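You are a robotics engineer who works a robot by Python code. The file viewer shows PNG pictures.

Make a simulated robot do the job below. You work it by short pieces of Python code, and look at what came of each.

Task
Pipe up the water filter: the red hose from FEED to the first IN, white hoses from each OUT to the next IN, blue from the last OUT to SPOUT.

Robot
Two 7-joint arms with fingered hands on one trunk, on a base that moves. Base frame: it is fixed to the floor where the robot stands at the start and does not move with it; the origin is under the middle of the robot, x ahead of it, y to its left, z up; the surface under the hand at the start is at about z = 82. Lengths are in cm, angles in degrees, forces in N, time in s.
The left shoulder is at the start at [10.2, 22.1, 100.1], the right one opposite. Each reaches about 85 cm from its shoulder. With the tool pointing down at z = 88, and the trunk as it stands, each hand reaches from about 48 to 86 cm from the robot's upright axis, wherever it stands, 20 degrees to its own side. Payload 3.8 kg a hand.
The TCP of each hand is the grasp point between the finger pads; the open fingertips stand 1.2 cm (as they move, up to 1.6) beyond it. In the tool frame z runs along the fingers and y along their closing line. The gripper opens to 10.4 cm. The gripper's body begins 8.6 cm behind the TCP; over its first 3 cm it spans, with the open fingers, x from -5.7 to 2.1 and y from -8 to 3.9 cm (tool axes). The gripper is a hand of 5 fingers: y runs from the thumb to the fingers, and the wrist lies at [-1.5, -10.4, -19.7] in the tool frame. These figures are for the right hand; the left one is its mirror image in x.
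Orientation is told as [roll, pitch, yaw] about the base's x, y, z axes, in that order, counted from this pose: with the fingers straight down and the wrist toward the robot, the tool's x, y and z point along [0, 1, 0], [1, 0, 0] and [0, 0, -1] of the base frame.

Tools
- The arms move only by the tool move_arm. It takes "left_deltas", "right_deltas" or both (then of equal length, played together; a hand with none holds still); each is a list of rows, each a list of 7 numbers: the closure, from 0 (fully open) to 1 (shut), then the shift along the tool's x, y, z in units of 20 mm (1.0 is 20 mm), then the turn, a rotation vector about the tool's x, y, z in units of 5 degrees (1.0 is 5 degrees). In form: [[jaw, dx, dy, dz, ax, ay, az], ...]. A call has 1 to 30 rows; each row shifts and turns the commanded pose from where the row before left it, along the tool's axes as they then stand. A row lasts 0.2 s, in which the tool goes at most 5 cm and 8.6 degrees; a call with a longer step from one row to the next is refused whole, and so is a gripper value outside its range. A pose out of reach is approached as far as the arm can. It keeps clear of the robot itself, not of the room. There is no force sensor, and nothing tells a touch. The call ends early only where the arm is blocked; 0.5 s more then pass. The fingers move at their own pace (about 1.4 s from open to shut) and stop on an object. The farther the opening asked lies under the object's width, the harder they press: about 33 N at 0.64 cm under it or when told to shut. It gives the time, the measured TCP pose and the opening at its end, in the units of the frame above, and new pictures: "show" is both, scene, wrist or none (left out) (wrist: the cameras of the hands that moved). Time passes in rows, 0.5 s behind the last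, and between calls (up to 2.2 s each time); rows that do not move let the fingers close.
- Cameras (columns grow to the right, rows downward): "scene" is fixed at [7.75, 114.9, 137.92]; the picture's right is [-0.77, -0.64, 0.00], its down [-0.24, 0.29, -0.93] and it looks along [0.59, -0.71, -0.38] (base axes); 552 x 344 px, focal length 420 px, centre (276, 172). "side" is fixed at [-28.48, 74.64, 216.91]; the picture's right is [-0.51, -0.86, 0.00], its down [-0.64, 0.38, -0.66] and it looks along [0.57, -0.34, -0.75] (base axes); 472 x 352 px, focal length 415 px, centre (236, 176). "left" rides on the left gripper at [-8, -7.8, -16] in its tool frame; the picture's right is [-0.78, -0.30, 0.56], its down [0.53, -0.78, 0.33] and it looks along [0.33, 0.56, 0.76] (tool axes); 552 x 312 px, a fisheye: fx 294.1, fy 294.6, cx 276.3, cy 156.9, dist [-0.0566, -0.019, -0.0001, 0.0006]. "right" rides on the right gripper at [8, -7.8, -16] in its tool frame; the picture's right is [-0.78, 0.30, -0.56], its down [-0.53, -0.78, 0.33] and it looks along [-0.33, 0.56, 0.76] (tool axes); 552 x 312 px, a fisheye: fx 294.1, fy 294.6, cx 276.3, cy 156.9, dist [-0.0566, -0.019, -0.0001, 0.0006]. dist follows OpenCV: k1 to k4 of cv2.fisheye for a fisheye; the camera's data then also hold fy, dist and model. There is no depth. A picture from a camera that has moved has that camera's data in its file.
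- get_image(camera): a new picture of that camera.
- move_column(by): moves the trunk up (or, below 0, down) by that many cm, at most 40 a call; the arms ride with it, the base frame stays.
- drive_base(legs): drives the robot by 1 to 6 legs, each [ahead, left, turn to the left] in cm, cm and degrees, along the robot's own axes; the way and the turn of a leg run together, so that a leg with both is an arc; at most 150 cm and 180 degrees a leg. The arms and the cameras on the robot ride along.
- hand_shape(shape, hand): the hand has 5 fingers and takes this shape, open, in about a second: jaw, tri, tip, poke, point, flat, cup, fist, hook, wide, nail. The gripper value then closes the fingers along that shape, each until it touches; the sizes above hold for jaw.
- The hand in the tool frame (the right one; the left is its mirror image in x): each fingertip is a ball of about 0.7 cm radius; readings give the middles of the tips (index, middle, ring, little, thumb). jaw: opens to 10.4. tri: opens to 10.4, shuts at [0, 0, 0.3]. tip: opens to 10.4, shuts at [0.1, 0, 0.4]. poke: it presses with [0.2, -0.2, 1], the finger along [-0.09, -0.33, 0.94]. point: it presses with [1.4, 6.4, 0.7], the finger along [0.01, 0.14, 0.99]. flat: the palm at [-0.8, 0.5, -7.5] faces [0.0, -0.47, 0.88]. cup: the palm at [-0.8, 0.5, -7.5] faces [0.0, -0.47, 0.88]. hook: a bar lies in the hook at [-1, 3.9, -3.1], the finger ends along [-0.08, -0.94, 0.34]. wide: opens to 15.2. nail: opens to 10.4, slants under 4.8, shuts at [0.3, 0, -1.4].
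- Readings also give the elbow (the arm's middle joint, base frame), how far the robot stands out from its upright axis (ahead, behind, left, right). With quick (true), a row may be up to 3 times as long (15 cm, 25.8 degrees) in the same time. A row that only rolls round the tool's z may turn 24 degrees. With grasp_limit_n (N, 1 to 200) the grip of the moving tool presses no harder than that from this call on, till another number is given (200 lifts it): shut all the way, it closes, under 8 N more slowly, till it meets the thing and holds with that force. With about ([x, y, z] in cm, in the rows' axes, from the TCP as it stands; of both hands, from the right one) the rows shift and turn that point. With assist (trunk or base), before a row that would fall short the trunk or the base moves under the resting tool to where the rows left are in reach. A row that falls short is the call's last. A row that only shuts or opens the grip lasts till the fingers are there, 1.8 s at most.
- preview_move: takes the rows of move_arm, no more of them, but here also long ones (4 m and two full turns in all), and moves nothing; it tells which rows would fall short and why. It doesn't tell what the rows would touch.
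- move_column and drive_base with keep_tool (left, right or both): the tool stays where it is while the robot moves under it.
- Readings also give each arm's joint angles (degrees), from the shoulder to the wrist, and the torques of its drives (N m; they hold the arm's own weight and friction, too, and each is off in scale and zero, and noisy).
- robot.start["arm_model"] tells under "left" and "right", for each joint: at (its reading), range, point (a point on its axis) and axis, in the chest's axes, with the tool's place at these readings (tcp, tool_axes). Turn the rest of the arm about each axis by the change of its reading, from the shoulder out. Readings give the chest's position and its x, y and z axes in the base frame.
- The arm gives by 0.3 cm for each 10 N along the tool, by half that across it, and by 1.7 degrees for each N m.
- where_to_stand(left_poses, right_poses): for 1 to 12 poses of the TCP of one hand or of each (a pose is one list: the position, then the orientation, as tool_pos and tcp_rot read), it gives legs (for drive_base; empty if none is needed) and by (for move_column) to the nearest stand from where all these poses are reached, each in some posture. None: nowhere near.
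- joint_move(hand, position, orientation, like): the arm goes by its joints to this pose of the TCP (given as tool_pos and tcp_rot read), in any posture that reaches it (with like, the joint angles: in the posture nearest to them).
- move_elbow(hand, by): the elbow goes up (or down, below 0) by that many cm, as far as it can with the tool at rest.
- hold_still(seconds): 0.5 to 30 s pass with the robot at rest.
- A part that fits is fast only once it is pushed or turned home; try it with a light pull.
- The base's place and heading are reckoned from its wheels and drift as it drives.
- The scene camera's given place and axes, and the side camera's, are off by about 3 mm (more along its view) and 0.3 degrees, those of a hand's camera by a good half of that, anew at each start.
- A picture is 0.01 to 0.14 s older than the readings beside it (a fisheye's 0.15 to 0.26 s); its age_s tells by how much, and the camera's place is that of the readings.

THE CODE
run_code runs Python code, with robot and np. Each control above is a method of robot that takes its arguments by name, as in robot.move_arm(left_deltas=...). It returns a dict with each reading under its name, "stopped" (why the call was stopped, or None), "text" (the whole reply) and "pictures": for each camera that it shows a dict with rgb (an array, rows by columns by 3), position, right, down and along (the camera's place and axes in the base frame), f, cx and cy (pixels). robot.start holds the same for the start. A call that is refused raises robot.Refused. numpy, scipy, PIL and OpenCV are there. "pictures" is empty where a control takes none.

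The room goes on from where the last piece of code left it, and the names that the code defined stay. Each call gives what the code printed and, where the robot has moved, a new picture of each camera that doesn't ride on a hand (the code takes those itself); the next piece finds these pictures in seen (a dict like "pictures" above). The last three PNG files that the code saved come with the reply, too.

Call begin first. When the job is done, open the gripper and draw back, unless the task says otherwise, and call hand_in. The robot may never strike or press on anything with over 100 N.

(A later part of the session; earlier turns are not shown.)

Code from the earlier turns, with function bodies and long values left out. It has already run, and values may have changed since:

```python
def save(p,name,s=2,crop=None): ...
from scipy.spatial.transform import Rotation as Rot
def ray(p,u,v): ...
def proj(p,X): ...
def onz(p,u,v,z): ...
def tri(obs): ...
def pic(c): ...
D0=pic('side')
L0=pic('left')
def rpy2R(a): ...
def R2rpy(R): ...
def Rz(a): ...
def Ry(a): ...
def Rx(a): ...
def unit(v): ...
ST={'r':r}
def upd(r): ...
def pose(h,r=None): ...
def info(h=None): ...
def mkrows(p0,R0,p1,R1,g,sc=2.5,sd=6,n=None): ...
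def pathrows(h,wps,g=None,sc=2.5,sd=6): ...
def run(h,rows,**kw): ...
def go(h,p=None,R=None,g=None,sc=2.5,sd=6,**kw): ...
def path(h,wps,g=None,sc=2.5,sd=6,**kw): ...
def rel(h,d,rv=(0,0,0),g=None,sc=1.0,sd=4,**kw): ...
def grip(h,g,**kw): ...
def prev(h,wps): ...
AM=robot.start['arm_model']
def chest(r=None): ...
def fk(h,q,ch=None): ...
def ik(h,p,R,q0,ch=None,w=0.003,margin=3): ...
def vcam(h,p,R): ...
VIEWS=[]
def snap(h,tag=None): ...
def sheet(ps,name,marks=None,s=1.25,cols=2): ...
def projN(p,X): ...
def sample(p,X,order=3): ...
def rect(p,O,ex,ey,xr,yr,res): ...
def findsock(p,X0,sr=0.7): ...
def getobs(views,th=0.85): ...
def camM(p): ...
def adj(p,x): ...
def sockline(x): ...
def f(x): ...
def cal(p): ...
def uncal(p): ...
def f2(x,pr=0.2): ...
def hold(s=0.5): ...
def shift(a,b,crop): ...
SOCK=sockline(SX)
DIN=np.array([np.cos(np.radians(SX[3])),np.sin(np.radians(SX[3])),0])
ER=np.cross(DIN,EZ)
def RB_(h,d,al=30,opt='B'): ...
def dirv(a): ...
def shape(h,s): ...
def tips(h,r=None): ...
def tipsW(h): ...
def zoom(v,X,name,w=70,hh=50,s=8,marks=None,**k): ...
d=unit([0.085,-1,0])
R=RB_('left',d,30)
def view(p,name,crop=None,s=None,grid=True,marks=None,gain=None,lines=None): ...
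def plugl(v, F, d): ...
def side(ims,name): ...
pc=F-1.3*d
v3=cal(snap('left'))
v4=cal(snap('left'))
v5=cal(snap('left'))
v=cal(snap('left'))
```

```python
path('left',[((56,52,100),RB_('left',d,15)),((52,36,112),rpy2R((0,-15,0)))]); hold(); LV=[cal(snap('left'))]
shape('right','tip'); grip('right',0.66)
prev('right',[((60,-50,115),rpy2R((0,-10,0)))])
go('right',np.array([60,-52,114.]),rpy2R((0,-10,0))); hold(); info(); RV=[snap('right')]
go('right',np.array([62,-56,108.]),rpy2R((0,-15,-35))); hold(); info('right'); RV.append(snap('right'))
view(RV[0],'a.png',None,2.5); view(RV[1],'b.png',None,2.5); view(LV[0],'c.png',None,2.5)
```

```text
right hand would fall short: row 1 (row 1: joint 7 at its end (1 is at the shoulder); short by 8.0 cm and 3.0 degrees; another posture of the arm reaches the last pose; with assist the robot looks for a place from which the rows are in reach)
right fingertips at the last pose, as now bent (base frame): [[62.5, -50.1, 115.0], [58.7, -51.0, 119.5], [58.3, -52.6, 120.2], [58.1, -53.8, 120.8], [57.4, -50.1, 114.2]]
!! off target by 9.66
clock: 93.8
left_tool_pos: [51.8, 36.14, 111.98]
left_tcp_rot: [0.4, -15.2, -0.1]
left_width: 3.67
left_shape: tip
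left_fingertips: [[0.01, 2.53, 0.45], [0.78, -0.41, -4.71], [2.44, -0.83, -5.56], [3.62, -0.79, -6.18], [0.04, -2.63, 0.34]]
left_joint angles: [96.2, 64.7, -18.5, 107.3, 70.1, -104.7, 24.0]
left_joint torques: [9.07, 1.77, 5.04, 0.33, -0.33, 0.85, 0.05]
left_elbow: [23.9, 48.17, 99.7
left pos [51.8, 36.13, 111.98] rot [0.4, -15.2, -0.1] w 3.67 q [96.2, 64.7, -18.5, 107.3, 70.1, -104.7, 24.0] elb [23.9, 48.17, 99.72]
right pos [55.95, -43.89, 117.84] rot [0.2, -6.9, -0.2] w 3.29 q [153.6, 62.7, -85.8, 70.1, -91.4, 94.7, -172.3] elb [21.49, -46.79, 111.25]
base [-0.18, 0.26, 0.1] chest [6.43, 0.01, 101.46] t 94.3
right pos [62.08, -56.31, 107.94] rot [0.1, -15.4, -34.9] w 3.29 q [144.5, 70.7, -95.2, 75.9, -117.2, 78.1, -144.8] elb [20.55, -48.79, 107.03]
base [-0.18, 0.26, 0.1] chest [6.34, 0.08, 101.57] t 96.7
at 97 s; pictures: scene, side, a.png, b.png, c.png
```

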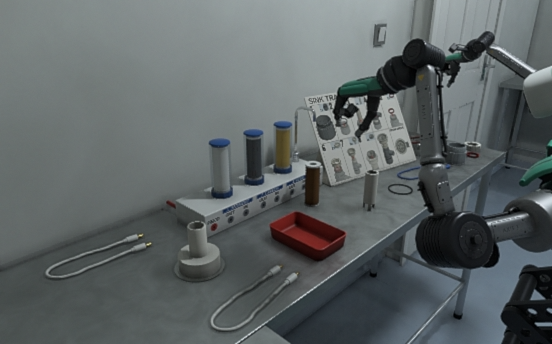

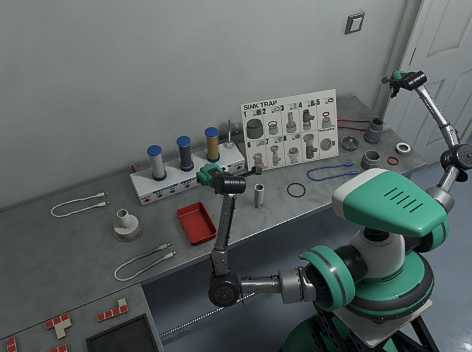

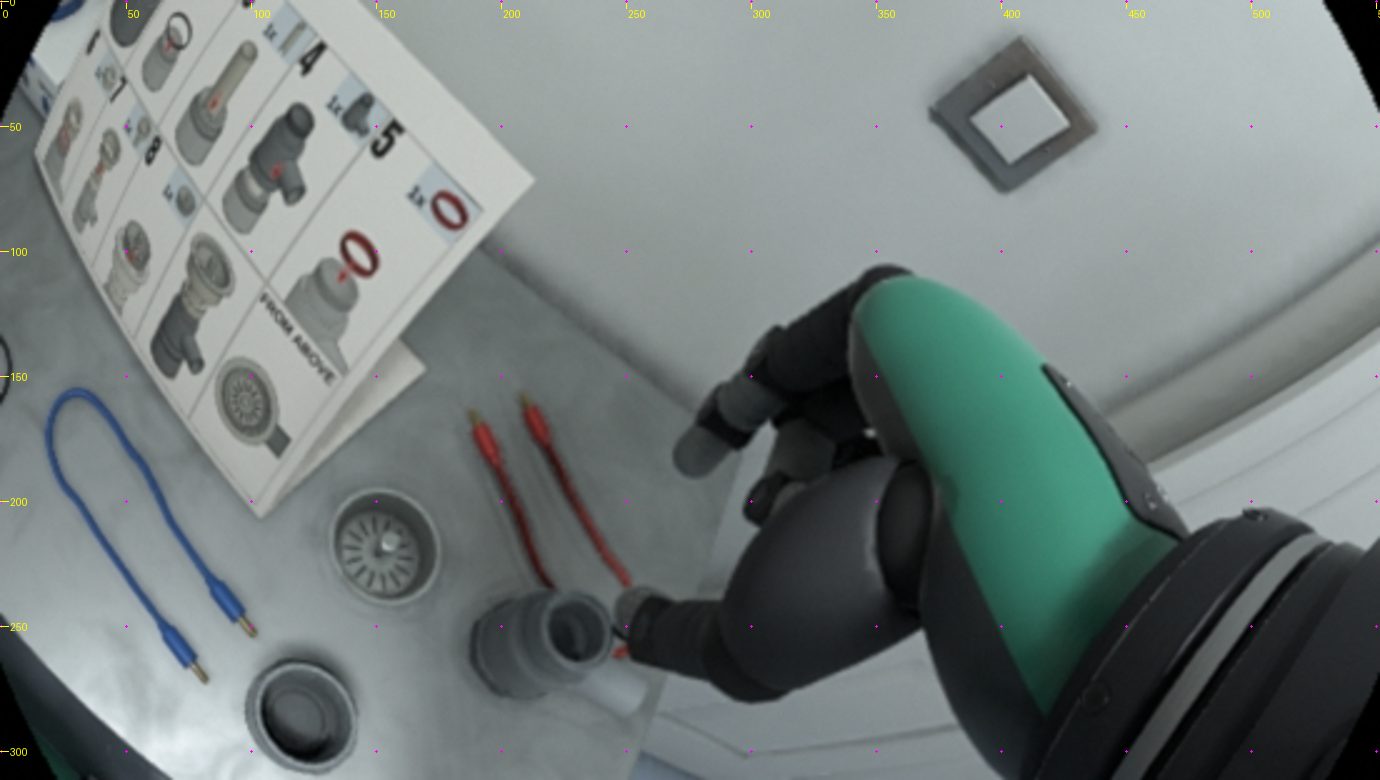

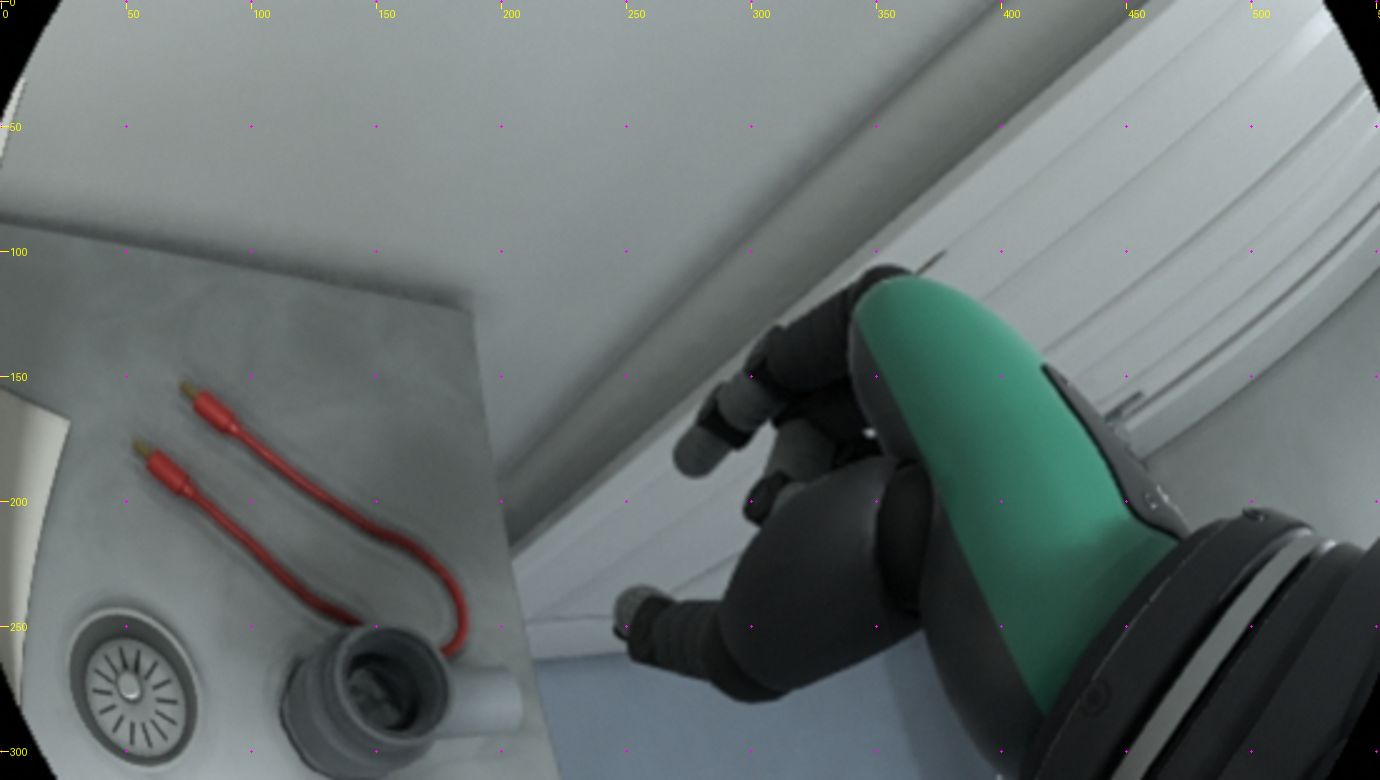

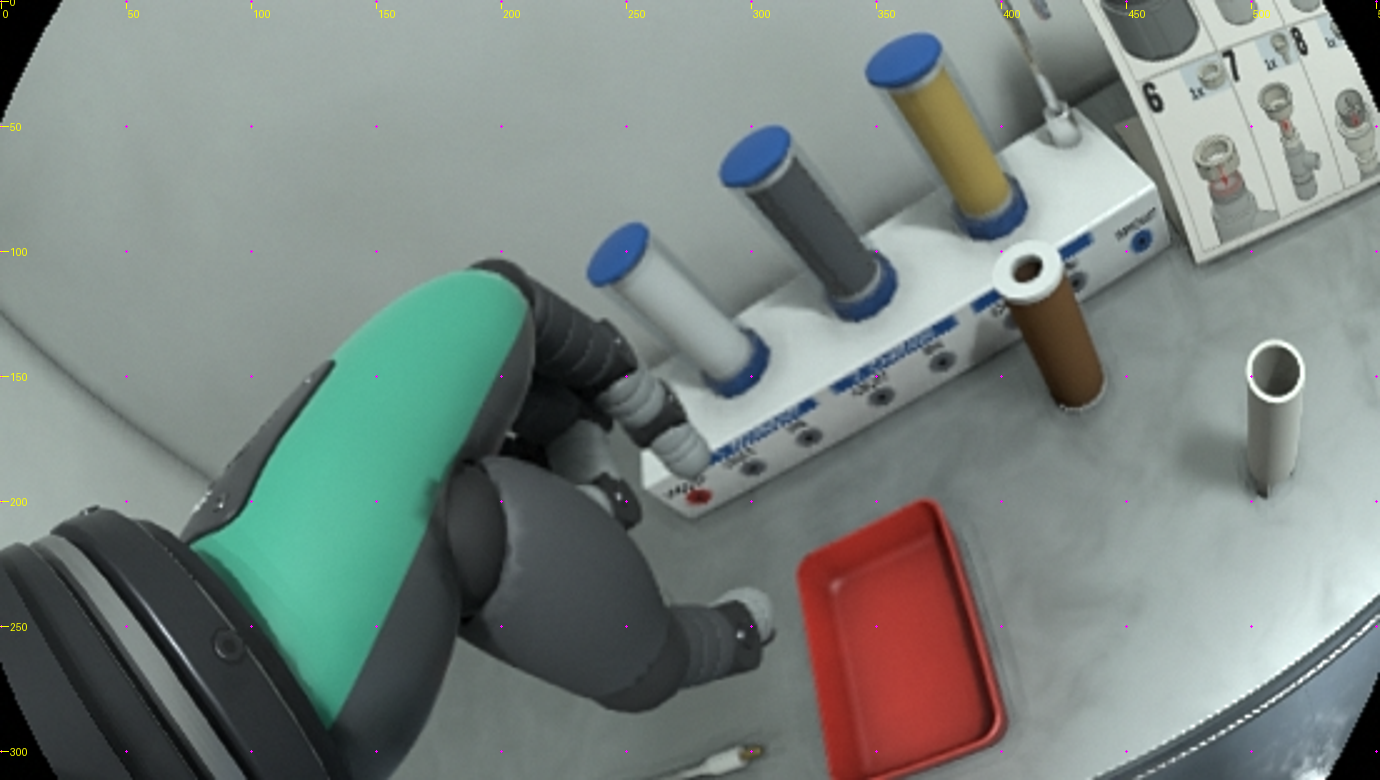

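```python
print('red near F',tri([(RV[0],191,169.5),(RV[1],60,181.5)]),'far F',tri([(RV[0],211,162.5),(RV[1],78.5,158.5)]))
for nm,uv in {'near tip':(54.5,177),'near F':(60,181.5),'near B':(72,192),'far tip':(73,154),'far F':(78.5,158.5),'far B':(91,168.5),'loop':(185,245),'near mid':(141,248),'corner':(189,123),'cardfoot':(27,167)}.items(): print(nm,onz(RV[1],*uv,82.6))
print('pipe top',tri([(RV[0],231,251),(RV[1],156,273)]),'outlet',tri([(RV[0],255,278),(RV[1],207,279)]),'strainer',tri([(RV[0],155,216),(RV[1],51.5,274)]))
print('card TR',tri([(RV[0],214,71.5),(D0,335,89.5)]),'BR',onz(RV[0],104,206,82), 'cup',onz(RV[0],120,287,88))
print('card TL',tri([(L0,304,69.5),(D0,241,103.5)]),'BL',onz(LV[0],478.5,105,82))
print('cart',tri([(LV[0],410.5,107.5),(cal(VIEWS[0]),515.8,125.5),(cal({**L0,'hand':'left'}),292.5,234)]))
print('tube',tri([(LV[0],509.5,148),(cal({**L0,'hand':'left'}),365,290)]))
print('tray',tri([(LV[0],320,224),(v,367,94)]),tri([(LV[0],373,201),(v,446,85.5)]),tri([(LV[0],401,293),(v,511,218)]))
print('fit',onz(v,149,58,92.6))
print('blue',[onz(RV[0],*u,82.6) for u in [(101,254),(96,246),(86,234),(82,272),(76,264),(67,252),(27,156)]])
```

```text
red near F (array([ 77.07, -43.24,  82.78]), [0.44, 0.57]) far F (array([ 81.08, -46.38,  82.82]), [0.63, 0.82])
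near tip [ 77.74 -42.33  82.6 ]
near F [ 77.08 -43.29  82.6 ]
near B [ 75.54 -45.27  82.6 ]
far tip [ 81.81 -45.47  82.6 ]
far F [ 81.09 -46.46  82.6 ]
far B [ 79.51 -48.59  82.6 ]
loop [ 67.12 -62.08  82.6 ]
near mid [ 67.2  -54.97  82.6 ]
corner [ 90.64 -68.34  82.6 ]
cardfoot [ 79.02 -37.24  82.6 ]
pipe top (array([ 61.57, -52.52,  93.67]), [0.03, 0.04]) outlet (array([ 60.71, -60.54,  88.87]), [0.61, 0.85]) strainer (array([ 63.37, -40.72,  85.91]), [0.82, 1.12])
card TR (array([ 75.25, -36.11, 108.59]), [0.41, 0.13]) BR [ 61.16 -31.78  82.  ] cup [ 49.28 -39.84  88.  ]
card TL (array([ 85.91,   4.31, 109.73]), [2.66, 1.0]) BL [72.57  8.3  82.  ]
cart (array([70.24, 22.2 , 94.5 ]), [0.19, 0.07, 0.15])
tube (array([55.84, 14.28, 93.19]), [0.25, 0.23])
tray (array([67.56, 44.89, 85.56]), [0.22, 0.38]) (array([66.44, 34.91, 85.64]), [1.48, 2.21]) (array([50.29, 36.06, 85.36]), [1.08, 1.71])
fit [71.36 64.26 92.6 ]
blue [array([ 53.13, -35.11,  82.6 ]), array([ 53.88, -33.75,  82.6 ]), array([ 54.69, -31.25,  82.6 ]), array([ 48.33, -33.32,  82.6 ]), array([ 48.95, -31.82,  82.6 ]), array([ 49.84, -29.52,  82.6 ]), array([ 59.23, -13.21,  82.6 ])]
at 97 s; pictures: none, as the robot has not moved
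```

```python
def armcaps(h,q,ch=None,opening=3.5):
    P,R,pts,ax=fk(h,q,ch); m=-1 if h=='left' else 1
    T=lambda x,y,z:P+R@np.array([m*x,y,z])
    w=pts[5]; o=opening/2+0.8
    C={'upper':(pts[1],pts[3],5.5),'elbow':(pts[3]-ax[3]*3,pts[3]+ax[3]*3,6.0),'fore':(pts[3],w,3.3),'wrist':(w-ax[5]*3.0,w+ax[5]*3.0,3.7),
       'base':(w,T(-1.5,-5.0,-12.5),3.9),'palm1':(T(0.3,-4,-11.5),T(0.5,2.2,-8.5),2.1),'palm2':(T(-3.7,-4,-11.5),T(-3.9,2,-7.5),2.1),
       'curl':(T(-1,2.5,-3.9),T(-4.2,2.3,-4.5),1.3),'curl2':(T(-1,-0.4,-4.7),T(-3.6,-0.8,-6.2),0.9),
       'idx1':(T(0.6,2.8,-8.5),T(0.3,o+1.6,-3.2),1.1),'idx2':(T(0.3,o+1.6,-3.2),T(0,o,0.37),0.75),
       'th1':(T(0.5,-4.3,-9),T(0,-o-2.2,-4.5),1.7),'th2':(T(0,-o-2.0,-4.0),T(0,-o,0.37),0.85),
       'cam':(T(8,-7.8,-16),T(8.5,-8.6,-17.1),2.2),'strut':(T(8,-8,-16.5),T(-1.5,-8,-16.5),1.0)}
    return C
def drawcaps(v,C,name,X,w=70,hh=60,s=6,off=(0,0,0)):
    L=[]
    for k,(a,b,r) in C.items():
        a=a+off;b=b+off
        e=unit(a-v['position']); u=b-a; u=unit(u-e*(u@e)); n=np.cross(e,u)
        t=np.linspace(0,np.pi,10)
        pts=[b+r*(np.cos(x)*n+np.sin(x)*u) for x in t]+[a-r*(np.cos(x)*n+np.sin(x)*u) for x in t]; L.append(pts+[pts[0]])
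    return zoom(v,X,name,w,hh,s,lines=L,grid=False,gain=1)
C=armcaps('left',ST['r']['left_joint angles'])
drawcaps(pic('scene'),C,'a.png',C['base'][1]+[-5,0,-8],110,110,4.5,(0.8,0,0.2)); drawcaps(pic('side'),C,'b.png',C['base'][1]+[-10,0,-5],80,90,6,(0.8,0,0.2))
```

```text
at 97 s; pictures: a.png, b.png
```

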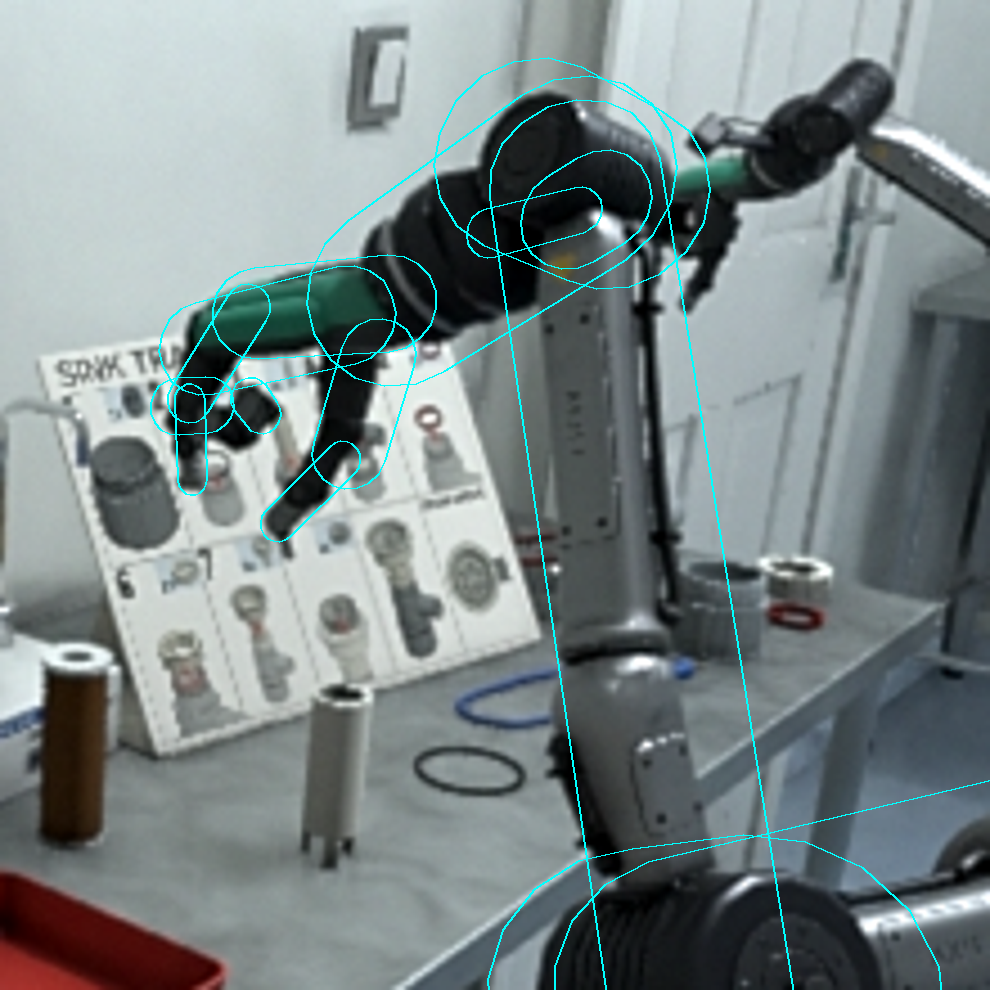

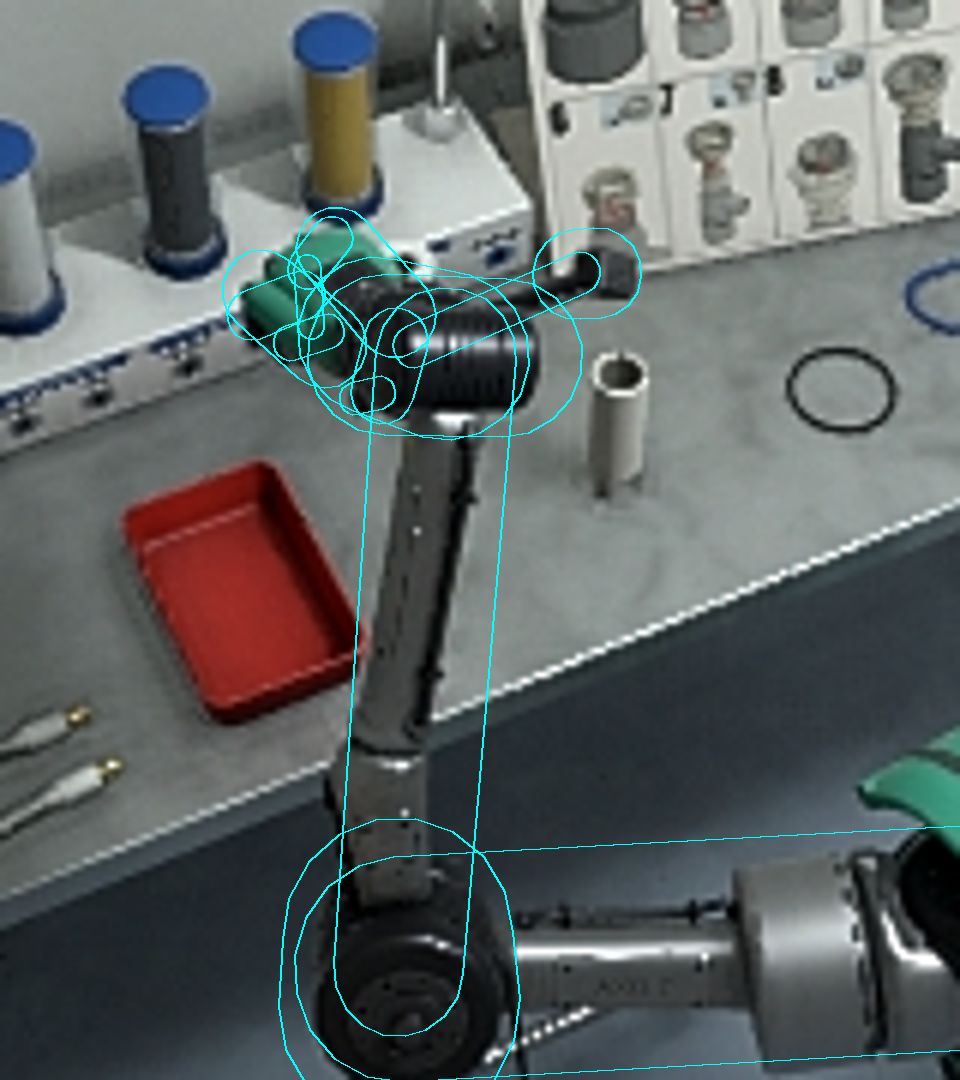

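```python
_ac=armcaps
def armcaps(h,q,ch=None,opening=3.5):
    C=_ac(h,q,ch,opening); a,b,r=C['wrist']; m=(a+b)/2; C['wrist']=(m+(a-m)*0.8,m+(b-m)*0.8,3.1); a,b,r=C['base']; C['base']=(a,a+(b-a)*0.85,3.5)
    a,b,r=C['elbow']; m=(a+b)/2; C['elbow']=(m+(a-m)*0.6,m+(b-m)*0.6,5.8); a,b,r=C['upper']; C['upper']=(a,b,4.5); return C
TZ=81.9
def cyl(x,y,r,z0,z1,st=1.0):
    P=[(x+r*np.cos(t),y+r*np.sin(t),z) for z in np.r_[np.arange(z0,z1,st),z1] for t in np.linspace(0,2*np.pi,max(8,int(7*r)),endpoint=False)]
    P+=[(x+k*r*np.cos(t),y+k*r*np.sin(t),z1) for k in(0,0.5) for t in np.linspace(0,2*np.pi,8,endpoint=False)]
    return np.array(P)
def quad(a,b,c,d,st=1.0):
    a,b,c,d=[np.array(k,float) for k in(a,b,c,d)]
    n=int(np.linalg.norm(b-a)/st)+2;m=int(np.linalg.norm(d-a)/st)+2
    return np.array([(a*(1-u)+b*u)*(1-w)+(d*(1-u)+c*u)*w for u in np.linspace(0,1,n) for w in np.linspace(0,1,m)])
def seg(a,b,st=0.7): a=np.array(a,float);b=np.array(b,float); return np.linspace(a,b,int(np.linalg.norm(b-a)/st)+2)
FO=lambda s,dd,z:np.r_[(SOCK[0]+ER*s+DIN*dd)[:2],z]
OB={'box':np.r_[quad(FO(-2.2,0,82),FO(44,0,82),FO(44,0,88.1),FO(-2.2,0,88.1),0.6),quad(FO(-2.2,0,88.1),FO(44,0,88.1),FO(44,12.6,88.1),FO(-2.2,12.6,88.1)),quad(FO(-2.2,0,82),FO(-2.2,12.6,82),FO(-2.2,12.6,88.1),FO(-2.2,0,88.1))],
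'hous':np.concatenate([cyl(*FO(8.2+12*i,6.2,0)[:2],2.9,88,103.6) for i in range(3)]),
'spout':np.r_[seg(FO(41.5,10,88),FO(41.5,10,104)),seg(FO(41.5,10,104),FO(41.5,2,104)),seg(FO(41.5,2,104),FO(41.5,2,98))],
'card':np.r_[quad((72.6,8.3,82),(61.2,-31.8,82),(75.25,-36.1,108.8),(86.3,4.2,109.3)),quad((72.6,8.3,82.5),(61.2,-31.8,82.5),(79,-37.2,82.5),(90,3,82.5),2)],
'cart':cyl(70.24,22.2,2.1,82,94.5),'tube':cyl(55.84,14.28,1.7,82,93.2),'fit':np.r_[cyl(71.4,64.3,4.6,82,86),cyl(71.4,64.3,2,86,92.7)],
'tray':np.concatenate([quad((*a,82),(*b,82),(*b,85.6),(*a,85.6)) for a,b in [((68,45.6),(66.6,34.2)),((66.6,34.2),(49.9,35.6)),((49.9,35.6),(51.2,47)),((51.2,47),(68,45.6))]]),
'pipe':np.r_[cyl(61.6,-52.5,3.6,82,90),cyl(61.6,-52.5,2.5,90,93.8),seg((61,-55,90.5),(60.7,-61,90.5))],'strainer':cyl(63.4,-40.7,3.7,82,85.5),'cup':cyl(49.3,-39.8,3.5,82,88.5),'nut':cyl(50,-59,3.2,82,85),
'wall':quad((91,-75,82),(107,115,82),(107,115,150),(91,-75,150),3)}
WT={'R':np.eye(3),'t':np.zeros(3)}   # start frame -> present reckoned frame
def W(X): return np.asarray(X,float)@WT['R'].T+WT['t']
def Wi(X): return (np.asarray(X,float)-WT['t'])@WT['R']
def dseg(P,a,b):
    u=b-a; t=np.clip(((P-a)@u)/(u@u),0,1); return np.linalg.norm(P-(a+t[:,None]*u),axis=1)
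def clear(h,q=None,ch=None,opening=3.5,n=5,skip=(),other=None):
    q=ST['r'][h+'_joint angles'] if q is None else q
    C=armcaps(h,q,ch,opening); out=[]
    for k,(a,b,r) in C.items():
        a0,b0=Wi(a),Wi(b)
        for o,P in OB.items():
            if o in skip: continue
            out.append((round(float(dseg(P,a0,b0).min()-r),1),k,o))
        if k not in('idx2','th2') and 'table' not in skip:
            S=np.linspace(a0,b0,8); on=(S[:,0]>43.4+0.08*S[:,1]-r)|(S[:,1]>68.5-r)
            if on.any(): out.append((round(float(S[on,2].min()-r-TZ),1),k,'table'))
        if other is not None:
            for k2,(a2,b2,r2) in other.items(): out.append((round(float(dseg(np.linspace(a2,b2,15),a,b).min()-r-r2),1),k,'o_'+k2))
    return sorted(out)[:n]
def pathrows_long(h,wps):
    return pathrows(h,wps,None,1e3,1e3)
def ok(h,wps,verbose=True):
    t=robot.preview_move(**{h+'_deltas':pathrows_long(h,wps)})['text']
    good=t.startswith('every row is in reach')
    if verbose and not good: print(t.split('\n')[0])
    return good
def simpath(h,wps,opening=3.5,skip=(),other=None,show=True):
    p,R=pose(h); q=np.array(ST['r'][h+'_joint angles']); worst=[]
    for p1,R1 in wps:
        p1=p if p1 is None else np.array(p1,float); R1=R if R1 is None else R1
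        rv=Rot.from_matrix(R.T@R1).as_rotvec(); n=max(1,int(max(np.linalg.norm(p1-p)/3,np.degrees(np.linalg.norm(rv))/10))); w=[];em=0
        for i in range(1,n+1):
            q,e=ik(h,p+(p1-p)*i/n,R@Rot.from_rotvec(rv*i/n).as_matrix(),q); em=max(em,e)
            w+=clear(h,q,opening=opening,n=3,skip=skip,other=other)
        b={}
        for c,k,o in sorted(w): b.setdefault((k,o),c)
        if show: print(p1,'q',q.round(),'err',round(em,1),[(c,*k) for k,c in list(b.items())[:4]])
        p,R=p1,R1
    return q
def safe(h,wps,g=None,sc=2.5,sd=6,**kw):
    if not ok(h,wps): raise RuntimeError('not in reach')
    return path(h,wps,g,sc,sd,**kw)
safe('right',[((52,-40,112),rpy2R((0,-20,-15)))])
r=upd(robot.joint_move(hand='right',position=[50,-36,113],orientation=[0,-20,0],like=[96,64,18,107,-70,-100,-24])); info()
print(clear('left'),clear('right'))
r=upd(robot.move_column(by=10)); info(); print(r['chest axes'],r['stands out'],r['trunk travel left (down, up)'])
```

```text
Traceback (most recent call last):
  File "code23", line 68, in <module>
    r=upd(robot.joint_move(hand='right',position=[50,-36,113],orientation=[0,-20,0],like=[96,64,18,107,-70,-100,-24])); info()
          ~~~~~~~~~~~~~~~~^^^^^^^^^^^^^^^^^^^^^^^^^^^^^^^^^^^^^^^^^^^^^^^^^^^^^^^^^^^^^^^^^^^^^^^^^^^^^^^^^^^^^^^^^^^
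Refused: it found no way there; nothing moved
at 99 s; pictures: scene, side
```

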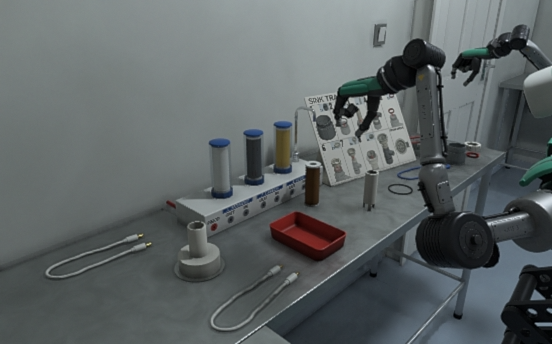

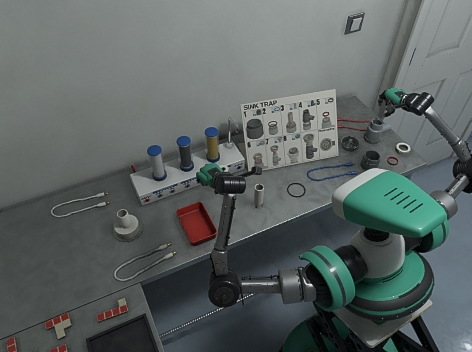

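```python
r=upd(robot.move_column(by=10)); info(); print(r['chest axes'],r['stands out'],r['trunk travel left (down, up)'])
rng=np.random.default_rng(0)
def sols(h,p,R,ch=None,n=25):
    rg=np.array(AM[h]['range']); out=[]
    for i in range(n):
        q,e=ik(h,np.array(p,float),R,rng.uniform(rg[:,0],rg[:,1]),ch,w=0.0005)
        if e<0.3: out.append(q)
    return out
for q in sols('right',(50,-36,122),rpy2R((0,-20,0))): print(q.round(),fk('right',q)[2][3].round())
```

```text
left pos [52.11, 36.17, 121.88] rot [0.2, -14.9, -0.2] w 3.67 q [83.1, 56.5, -15.7, 102.7, 60.8, -104.3, 19.6] elb [22.99, 45.95, 109.52]
right pos [52.32, -39.72, 121.94] rot [-0.1, -19.6, -15.1] w 3.29 q [105.2, 75.2, -50.2, 106.9, -114.9, 90.1, -142.9] elb [15.38, -49.71, 114.38]
base [-0.17, 0.26, 0.1] chest [2.22, -0.13, 112.41] t 100.5
[[0.9845, 0.0, -0.1752], [0.0, 1.0, 0.0], [0.1752, 0.0, 0.9845]] [56.2, 31.6, 53.6, 56.8] [-20.0, 25.6]
[ -23.   98.   75.  111.  -96.   76. -150.] [ 11. -51. 117.]
[  29.  116.   12.  111.  -79.   56. -151.] [  5. -48. 125.]
[  32.  129.    1.  111.  -67.   45. -156.] [  2. -45. 130.]
[  75.   61.   -8.  111.   63. -101.   23.] [ 21. -48. 108.]
[ 31. 126.   3. 111. 111. -47.  26.] [  3. -46. 129.]
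[  3. 101.  46. 111.  88. -71.  30.] [  9. -51. 119.]
[   7.  102.   41.  111.  -91.   70. -150.] [  9. -50. 119.]
[-41.  98.  94. 111.  83. -78.  30.] [ 11. -51. 116.]
[113.  81. -58. 111.  80. -82.  29.] [ 13. -51. 115.]
at 100 s; pictures: scene, side
```

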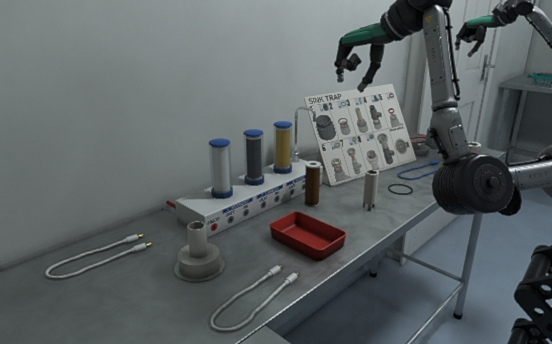

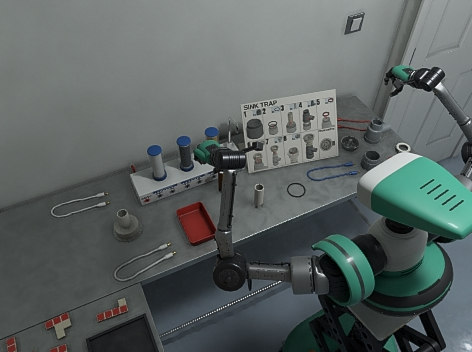

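```python
q=np.array(ST['r']['right_joint angles']); q1=q.copy(); q1[5]=30
P,R1,_,_=fk('right',q1); print(P,R2rpy(R1),clear('right',q1))
r=upd(robot.joint_move(hand='right',position=P.tolist(),orientation=R2rpy(R1).tolist(),like=q1.tolist())); info('right')
q2=np.array([85,65,-20,105,63,-35,25.]); P,R2,_,_=fk('right',q2); print(P,R2rpy(R2),clear('right',q2))
r=upd(robot.joint_move(hand='right',position=P.tolist(),orientation=R2rpy(R2).tolist(),like=q2.tolist())); info('right')
```

```text
[ 56.23 -28.48 140.49] [ 14.53 -70.13   6.06] [(33.4, 'elbow', 'cup'), (35.0, 'th2', 'card'), (36.3, 'elbow', 'nut'), (36.5, 'upper', 'cup'), (36.6, 'th1', 'card')]
right pos [56.21, -28.55, 140.59] rot [14.3, -70.0, 6.2] w 3.28 q [100.1, 74.2, -45.0, 106.7, -114.9, 30.8, -144.5] elb [15.97, -49.6, 114.42]
base [-0.18, 0.26, 0.1] chest [1.93, -0.03, 112.68] t 102.3
[ 54.31 -29.93 145.14] [ 10.66 -78.13   9.39] [(28.3, 'elbow', 'cup'), (31.3, 'upper', 'cup'), (32.2, 'elbow', 'nut'), (32.5, 'fore', 'cup'), (34.9, 'upper', 'nut')]
right pos [54.26, -29.95, 145.22] rot [11.8, -78.2, 8.3] w 3.29 q [27.2, 130.8, 3.9, 105.0, 118.9, 16.2, 19.9] elb [3.07, -44.37, 131.28]
base [-0.18, 0.26, 0.1] chest [2.05, 0.07, 112.57] t 107.5
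at 108 s; pictures: scene, side
```

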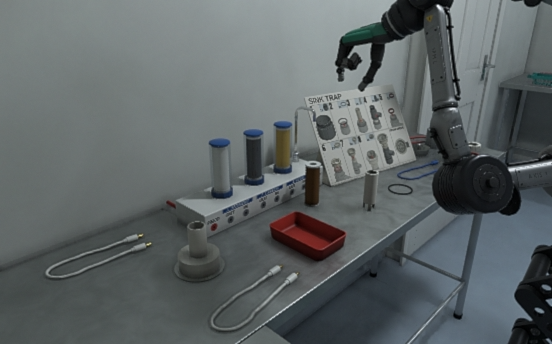

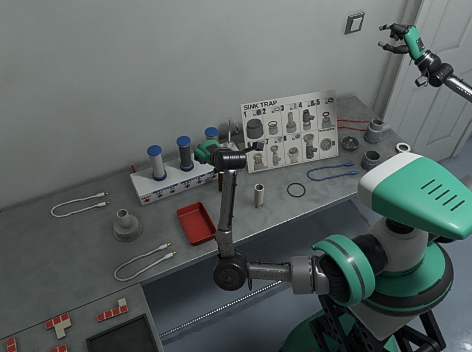

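```python
safe('right',[((52,-36,124),rpy2R((0,-25,0)))]); info('right')
r=upd(robot.move_elbow(hand='right',by=-15)); info('right')
```

```text
right pos [52.14, -36.19, 123.94] rot [-0.5, -24.8, 0.0] w 3.29 q [28.4, 133.5, 0.7, 108.4, 115.6, -36.7, 23.5] elb [2.22, -43.46, 132.3]
base [-0.18, 0.26, 0.1] chest [2.08, 0.1, 112.58] t 110.0
right pos [51.99, -36.12, 123.95] rot [-0.5, -24.9, 0.0] w 3.29 q [-32.9, 99.9, 84.7, 108.4, 80.8, -72.2, 29.6] elb [11.75, -50.38, 117.56]
base [-0.18, 0.26, 0.1] chest [2.02, -0.0, 112.5] t 112.5
at 113 s; pictures: scene, side
```

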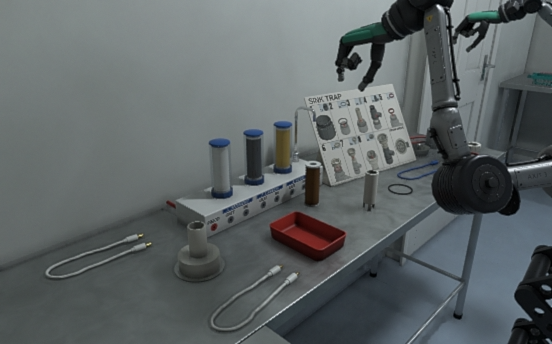

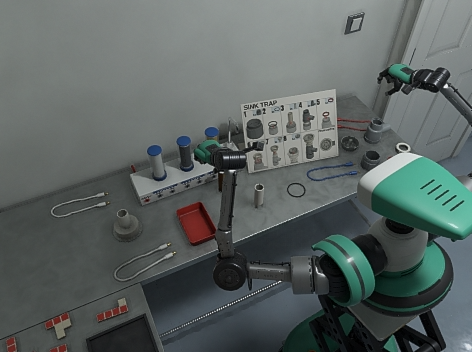

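```python
q2=np.array([75,61,-8,105,63,-90,23.]); P,R2,_,_=fk('right',q2); print(P,R2rpy(R2),clear('right',q2))
try:
    r=upd(robot.joint_move(hand='right',position=P.tolist(),orientation=R2rpy(R2).tolist(),like=q2.tolist())); info('right')
except robot.Refused as e: print(e)
```

```text
[ 53.35 -37.33 124.56] [  7.56 -27.23  -3.38] [(24.9, 'idx2', 'card'), (25.6, 'elbow', 'cup'), (27.1, 'th2', 'card'), (27.4, 'idx1', 'card'), (28.3, 'curl', 'card')]
right pos [53.38, -37.3, 124.72] rot [7.8, -27.2, -3.3] w 3.29 q [27.9, 124.4, 3.4, 104.9, 112.5, -38.6, 25.1] elb [3.74, -46.31, 128.45]
base [-0.18, 0.26, 0.1] chest [2.03, -0.0, 112.54] t 115.4
at 115 s; pictures: scene, side
```

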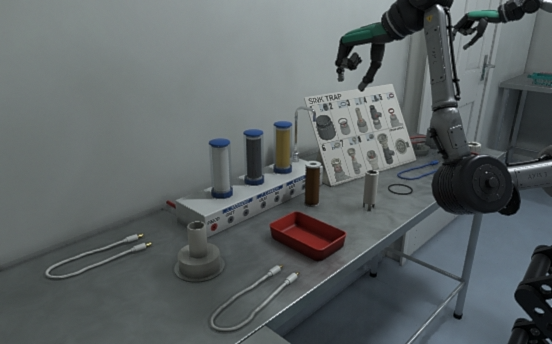

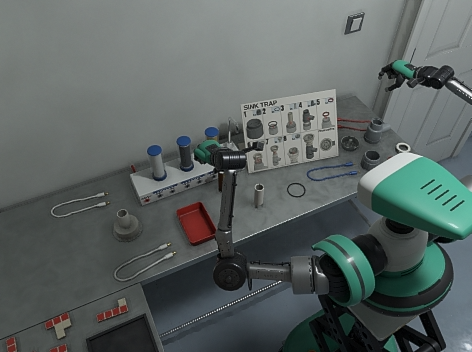

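```python
q2=np.array([80,40,-10,75,45,-80,20.]); P,R2,_,_=fk('right',q2); print(P,R2rpy(R2),clear('right',q2))
q2=np.array([100,45,-10,70,50,-85,20.]); P,R2,_,_=fk('right',q2); print(P,R2rpy(R2),clear('right',q2))
for q in sols('right',P,R2,n=15): print(q.round(),fk('right',q)[2][3].round())
```

```text
[ 68.17 -39.55 118.88] [ 23.45 -21.39 -16.98] [(11.6, 'idx2', 'card'), (12.2, 'th2', 'card'), (15.0, 'idx1', 'card'), (15.3, 'curl', 'card'), (16.6, 'th1', 'card')]
[ 60.82 -44.18 136.02] [ 32.7  -30.96 -22.55] [(25.6, 'elbow', 'cup'), (28.0, 'upper', 'cup'), (29.2, 'fore', 'cup'), (29.7, 'idx2', 'wall'), (30.0, 'idx1', 'wall')]
[159.  -4. 114.  70.  98.  65. 137.] [ 22. -23. 137.]
[-63. 118. 129.  70.  76. -69.  28.] [ 20. -47. 118.]
[-11. 118.  50.  70. 111. -48.  27.] [ 13. -47. 126.]
[100.  29.  11.  70.  27. -94.   9.] [ 31. -37. 115.]
[  -6.  120.   43.   70.  -64.   46. -155.] [ 13. -46. 127.]
[110.  59. -38.  70.  70. -73.  27.] [ 22. -46. 117.]
[ 99.  34.   5.  70.  35. -92.  13.] [ 30. -39. 115.]
[  5. 132.  15.  70. 144. -36.  13.] [ 11. -43. 132.]
[ 99.  38.  -0.  70.  41. -89.  16.] [ 29. -40. 115.]
[120.  64. -56.  70.  79. -67.  29.] [ 20. -47. 119.]
[   3.  128.   22.   70.  -45.   38. -162.] [ 11. -44. 130.]
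[163.  -3. 119.  70.  93.  62. 136.] [ 21. -23. 137.]
at 115 s; pictures: none, as the robot has not moved
```

```python
q2=np.array([75,50,-5,70,55,-80,10.]); P,R2,_,_=fk('right',q2); print(P,R2rpy(R2),clear('right',q2))
try:
    r=upd(robot.joint_move(hand='right',position=P.tolist(),orientation=R2rpy(R2).tolist(),like=q2.tolist())); info('right')
except robot.Refused as e: print(e)
```

```text
[ 64.26 -49.24 115.42] [ 22.6  -18.39 -16.72] [(16.9, 'idx2', 'card'), (18.0, 'th2', 'card'), (19.2, 'idx1', 'card'), (19.7, 'th2', 'pipe'), (20.3, 'curl', 'card')]
right pos [64.15, -49.23, 115.44] rot [22.8, -18.2, -16.8] w 3.29 q [107.7, 71.6, -70.7, 69.9, 90.1, -57.3, 17.6] elb [17.6, -48.67, 114.84]
base [-0.18, 0.26, 0.1] chest [1.98, -0.02, 112.95] t 118.5
at 119 s; pictures: scene, side
```

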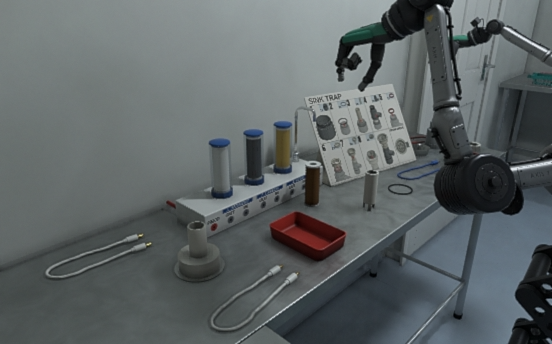

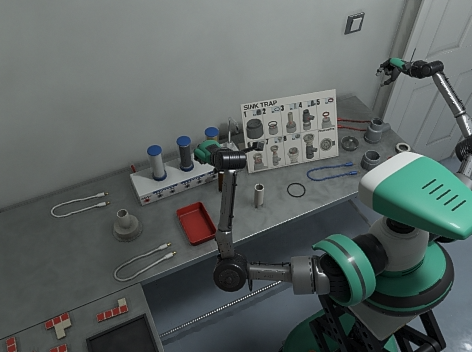

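```python
safe('right',[((48,-40,120),rpy2R((0,-25,-10)))]); info('right')
shape('left','tri'); grip('left',0.35)
CART0=np.array([70.24,22.2,94.5]); Rc=rpy2R((0,0,0))
wps=[((66,24,110),rpy2R((0,-8,0))),(CART0+[0,0,5],Rc)]
simpath('left',wps+[(CART0+[0,0,-1.6],Rc)],opening=6.8,skip=('cart',))
safe('left',wps); hold(); info('left'); print(tips('left')); v=cal(snap('left'))
circ=lambda c,r:[np.array(c)+r*np.array([np.cos(t),np.sin(t),0]) for t in np.linspace(0,2*np.pi,30)]
zoom(v,CART0,'a.png',90,70,6,marks=[CART0],lines=[circ(CART0,2.05)])
```

```text
right pos [48.04, -40.11, 120.05] rot [-0.4, -25.2, -9.9] w 3.29 q [113.4, 91.4, -61.9, 119.9, 72.4, -76.7, 36.9] elb [7.55, -51.17, 113.47]
base [-0.17, 0.26, 0.1] chest [2.12, 0.01, 112.47] t 120.6
[ 66.  24. 110.] q [ 83.  35. -35.  85.  43. -92.  25.] err 0.0 [(11.4, 'idx2', 'hous'), (12.7, 'idx1', 'hous'), (15.2, 'curl', 'hous'), (25.8, 'elbow', 'tray')]
[70.24 22.2  99.5 ] q [ 80.  28. -40.  70.  41. -85.  22.] err 0.0 [(2.9, 'idx1', 'hous'), (3.3, 'idx2', 'hous'), (6.2, 'curl', 'hous')]
[70.24 22.2  92.9 ] q [ 73.  29. -41.  71.  39. -78.  23.] err 0.0 [(2.9, 'idx1', 'hous'), (3.3, 'idx2', 'hous'), (4.2, 'idx2', 'box'), (5.5, 'palm1', 'hous')]
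left pos [70.22, 22.22, 99.34] rot [0.1, 0.1, 0.0] w 7.01 q [79.7, 27.1, -38.8, 69.8, 39.7, -84.9, 21.6] elb [31.82, 33.63, 104.79]
base [-0.18, 0.26, 0.1] chest [2.11, 0.06, 112.52] t 127.3
[[-0.86  4.09  0.39]
 [ 0.97  4.03  0.43]
 [ 2.47 -0.61 -5.61]
 [ 3.62 -0.79 -6.18]
 [ 0.   -4.21  0.44]]
at 127 s; pictures: scene, side, a.png
```

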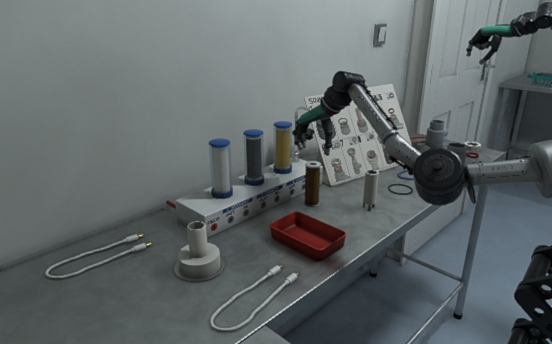

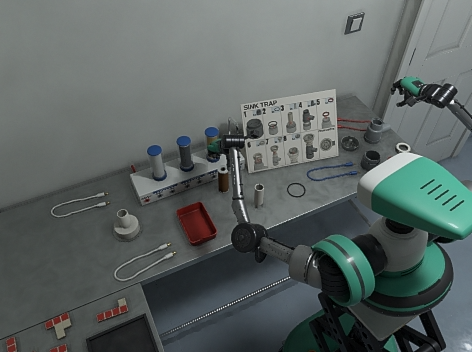

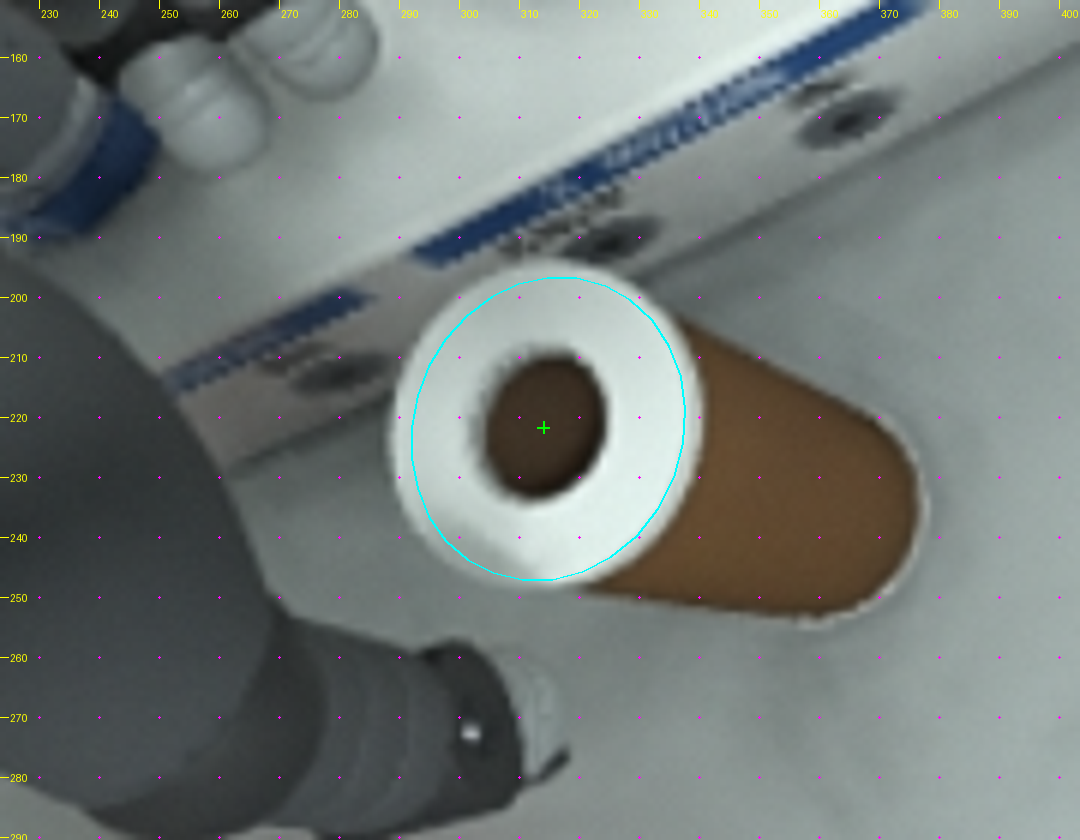

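```python
go('left',CART0+[0.05,0.05,-1.5],Rc,sc=1.2); info('left')
grip('left',0.5); r=grip('left',1.0,grasp_limit_n=7); hold(1); info('left'); print(tips('left'))
CPICK=pose('left'); v1=cal(snap('left'))
rel('left',[0,0,3],sc=0.8); hold(); info('left'); v2=cal(snap('left'))
side([zoom(k,(300,210),None,80,70,4) for k in (v1,v2)],'a.png'); zoom(pic('scene'),CART0,'b.png',60,50,7)
```

```text
left pos [70.39, 22.13, 93.04] rot [0.1, 0.1, 0.0] w 7.01 q [73.4, 28.7, -40.9, 71.1, 38.9, -78.4, 23.4] elb [30.82, 34.46, 101.68]
base [-0.18, 0.26, 0.1] chest [2.09, 0.06, 112.54] t 129.1
left pos [70.36, 22.21, 92.97] rot [0.1, 0.1, 0.0] w 3.66 q [73.3, 28.8, -40.8, 71.3, 38.9, -78.4, 23.4] elb [30.66, 34.6, 101.95]
base [-0.18, 0.26, 0.1] chest [2.1, 0.06, 112.54] t 132.9
[[-0.85  2.46  0.44]
 [ 0.87  2.46  0.44]
 [ 2.59 -0.53 -6.41]
 [ 3.73 -0.53 -6.99]
 [-0.07 -2.74  0.37]]
left pos [70.46, 22.04, 95.94] rot [0.1, 0.1, 0.0] w 3.67 q [76.4, 28.1, -40.1, 70.6, 39.5, -81.4, 22.7] elb [31.55, 34.18, 103.19]
base [-0.18, 0.26, 0.1] chest [2.1, 0.06, 112.54] t 134.6
at 135 s; pictures: scene, side, a.png, b.png
```

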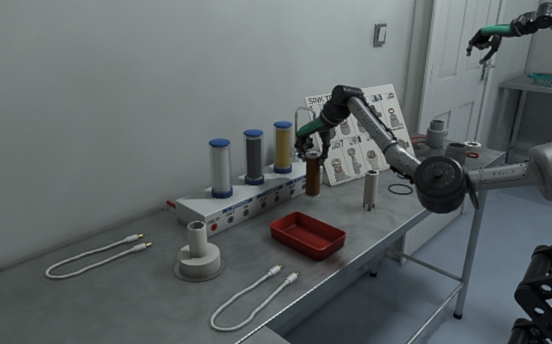

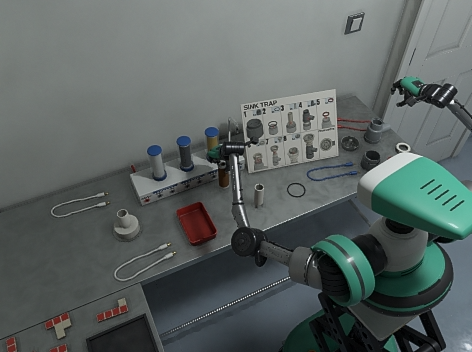

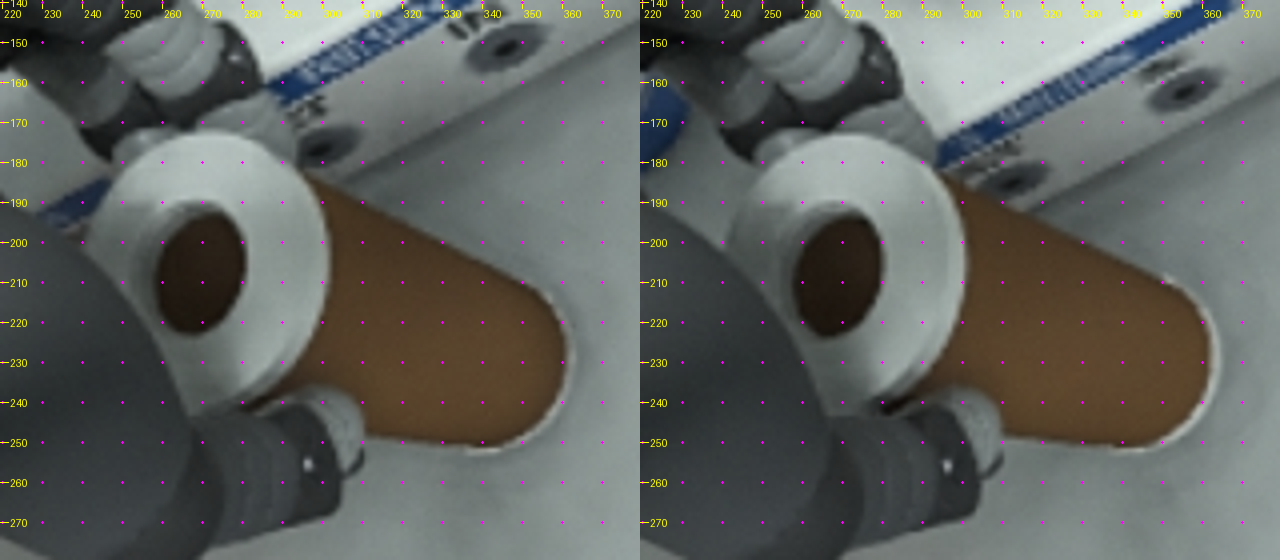

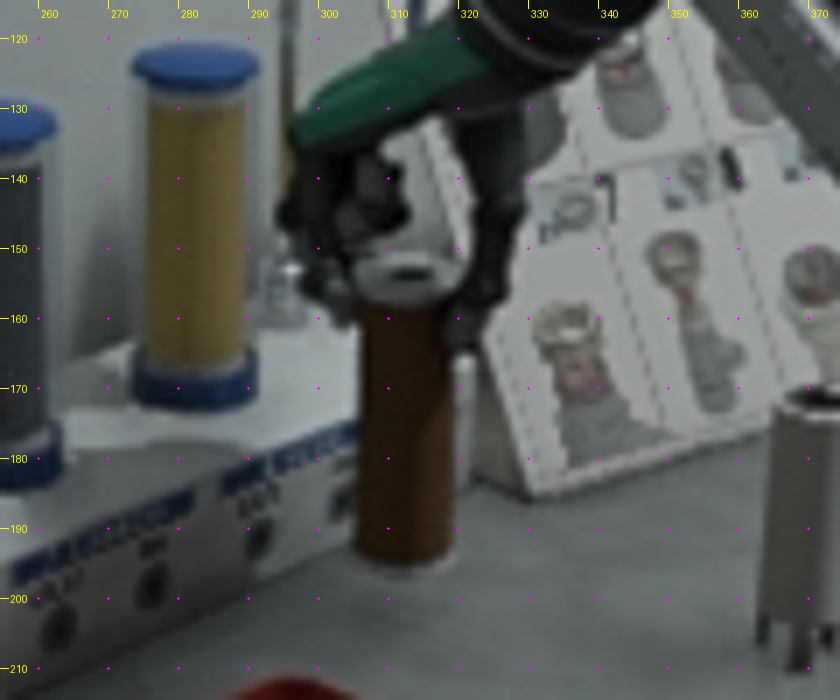

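```python
safe('left',[((67,24,110),Rc),((58,42,110),rpy2R((0,0,10)))],sc=2); info('left')
r=upd(robot.drive_base(legs=[[5,22,0]])); info(); print(r['stands out'])
```

```text
left pos [57.65, 42.16, 110.01] rot [-0.4, -0.1, 9.8] w 3.46 q [77.2, 55.5, -23.6, 87.0, 54.2, -99.9, 17.8] elb [23.25, 45.48, 107.3]
base [-0.18, 0.26, 0.1] chest [2.12, 0.0, 112.42] t 138.7
left pos [62.55, 63.82, 110.08] rot [-0.1, -0.2, 10.3] w 3.47 q [77.4, 55.4, -23.8, 86.9, 53.8, -100.0, 18.2] elb [28.11, 67.01, 107.72]
right pos [53.02, -18.39, 119.93] rot [-0.3, -25.0, -9.8] w 3.29 q [113.4, 91.2, -61.9, 119.7, 72.6, -76.8, 36.8] elb [12.25, -29.51, 113.36]
base [4.75, 21.39, -0.0] chest [6.91, 21.62, 112.49] t 141.0
[63.8, 36.4, 52.5, 57.9]
at 141 s; pictures: scene, side
```

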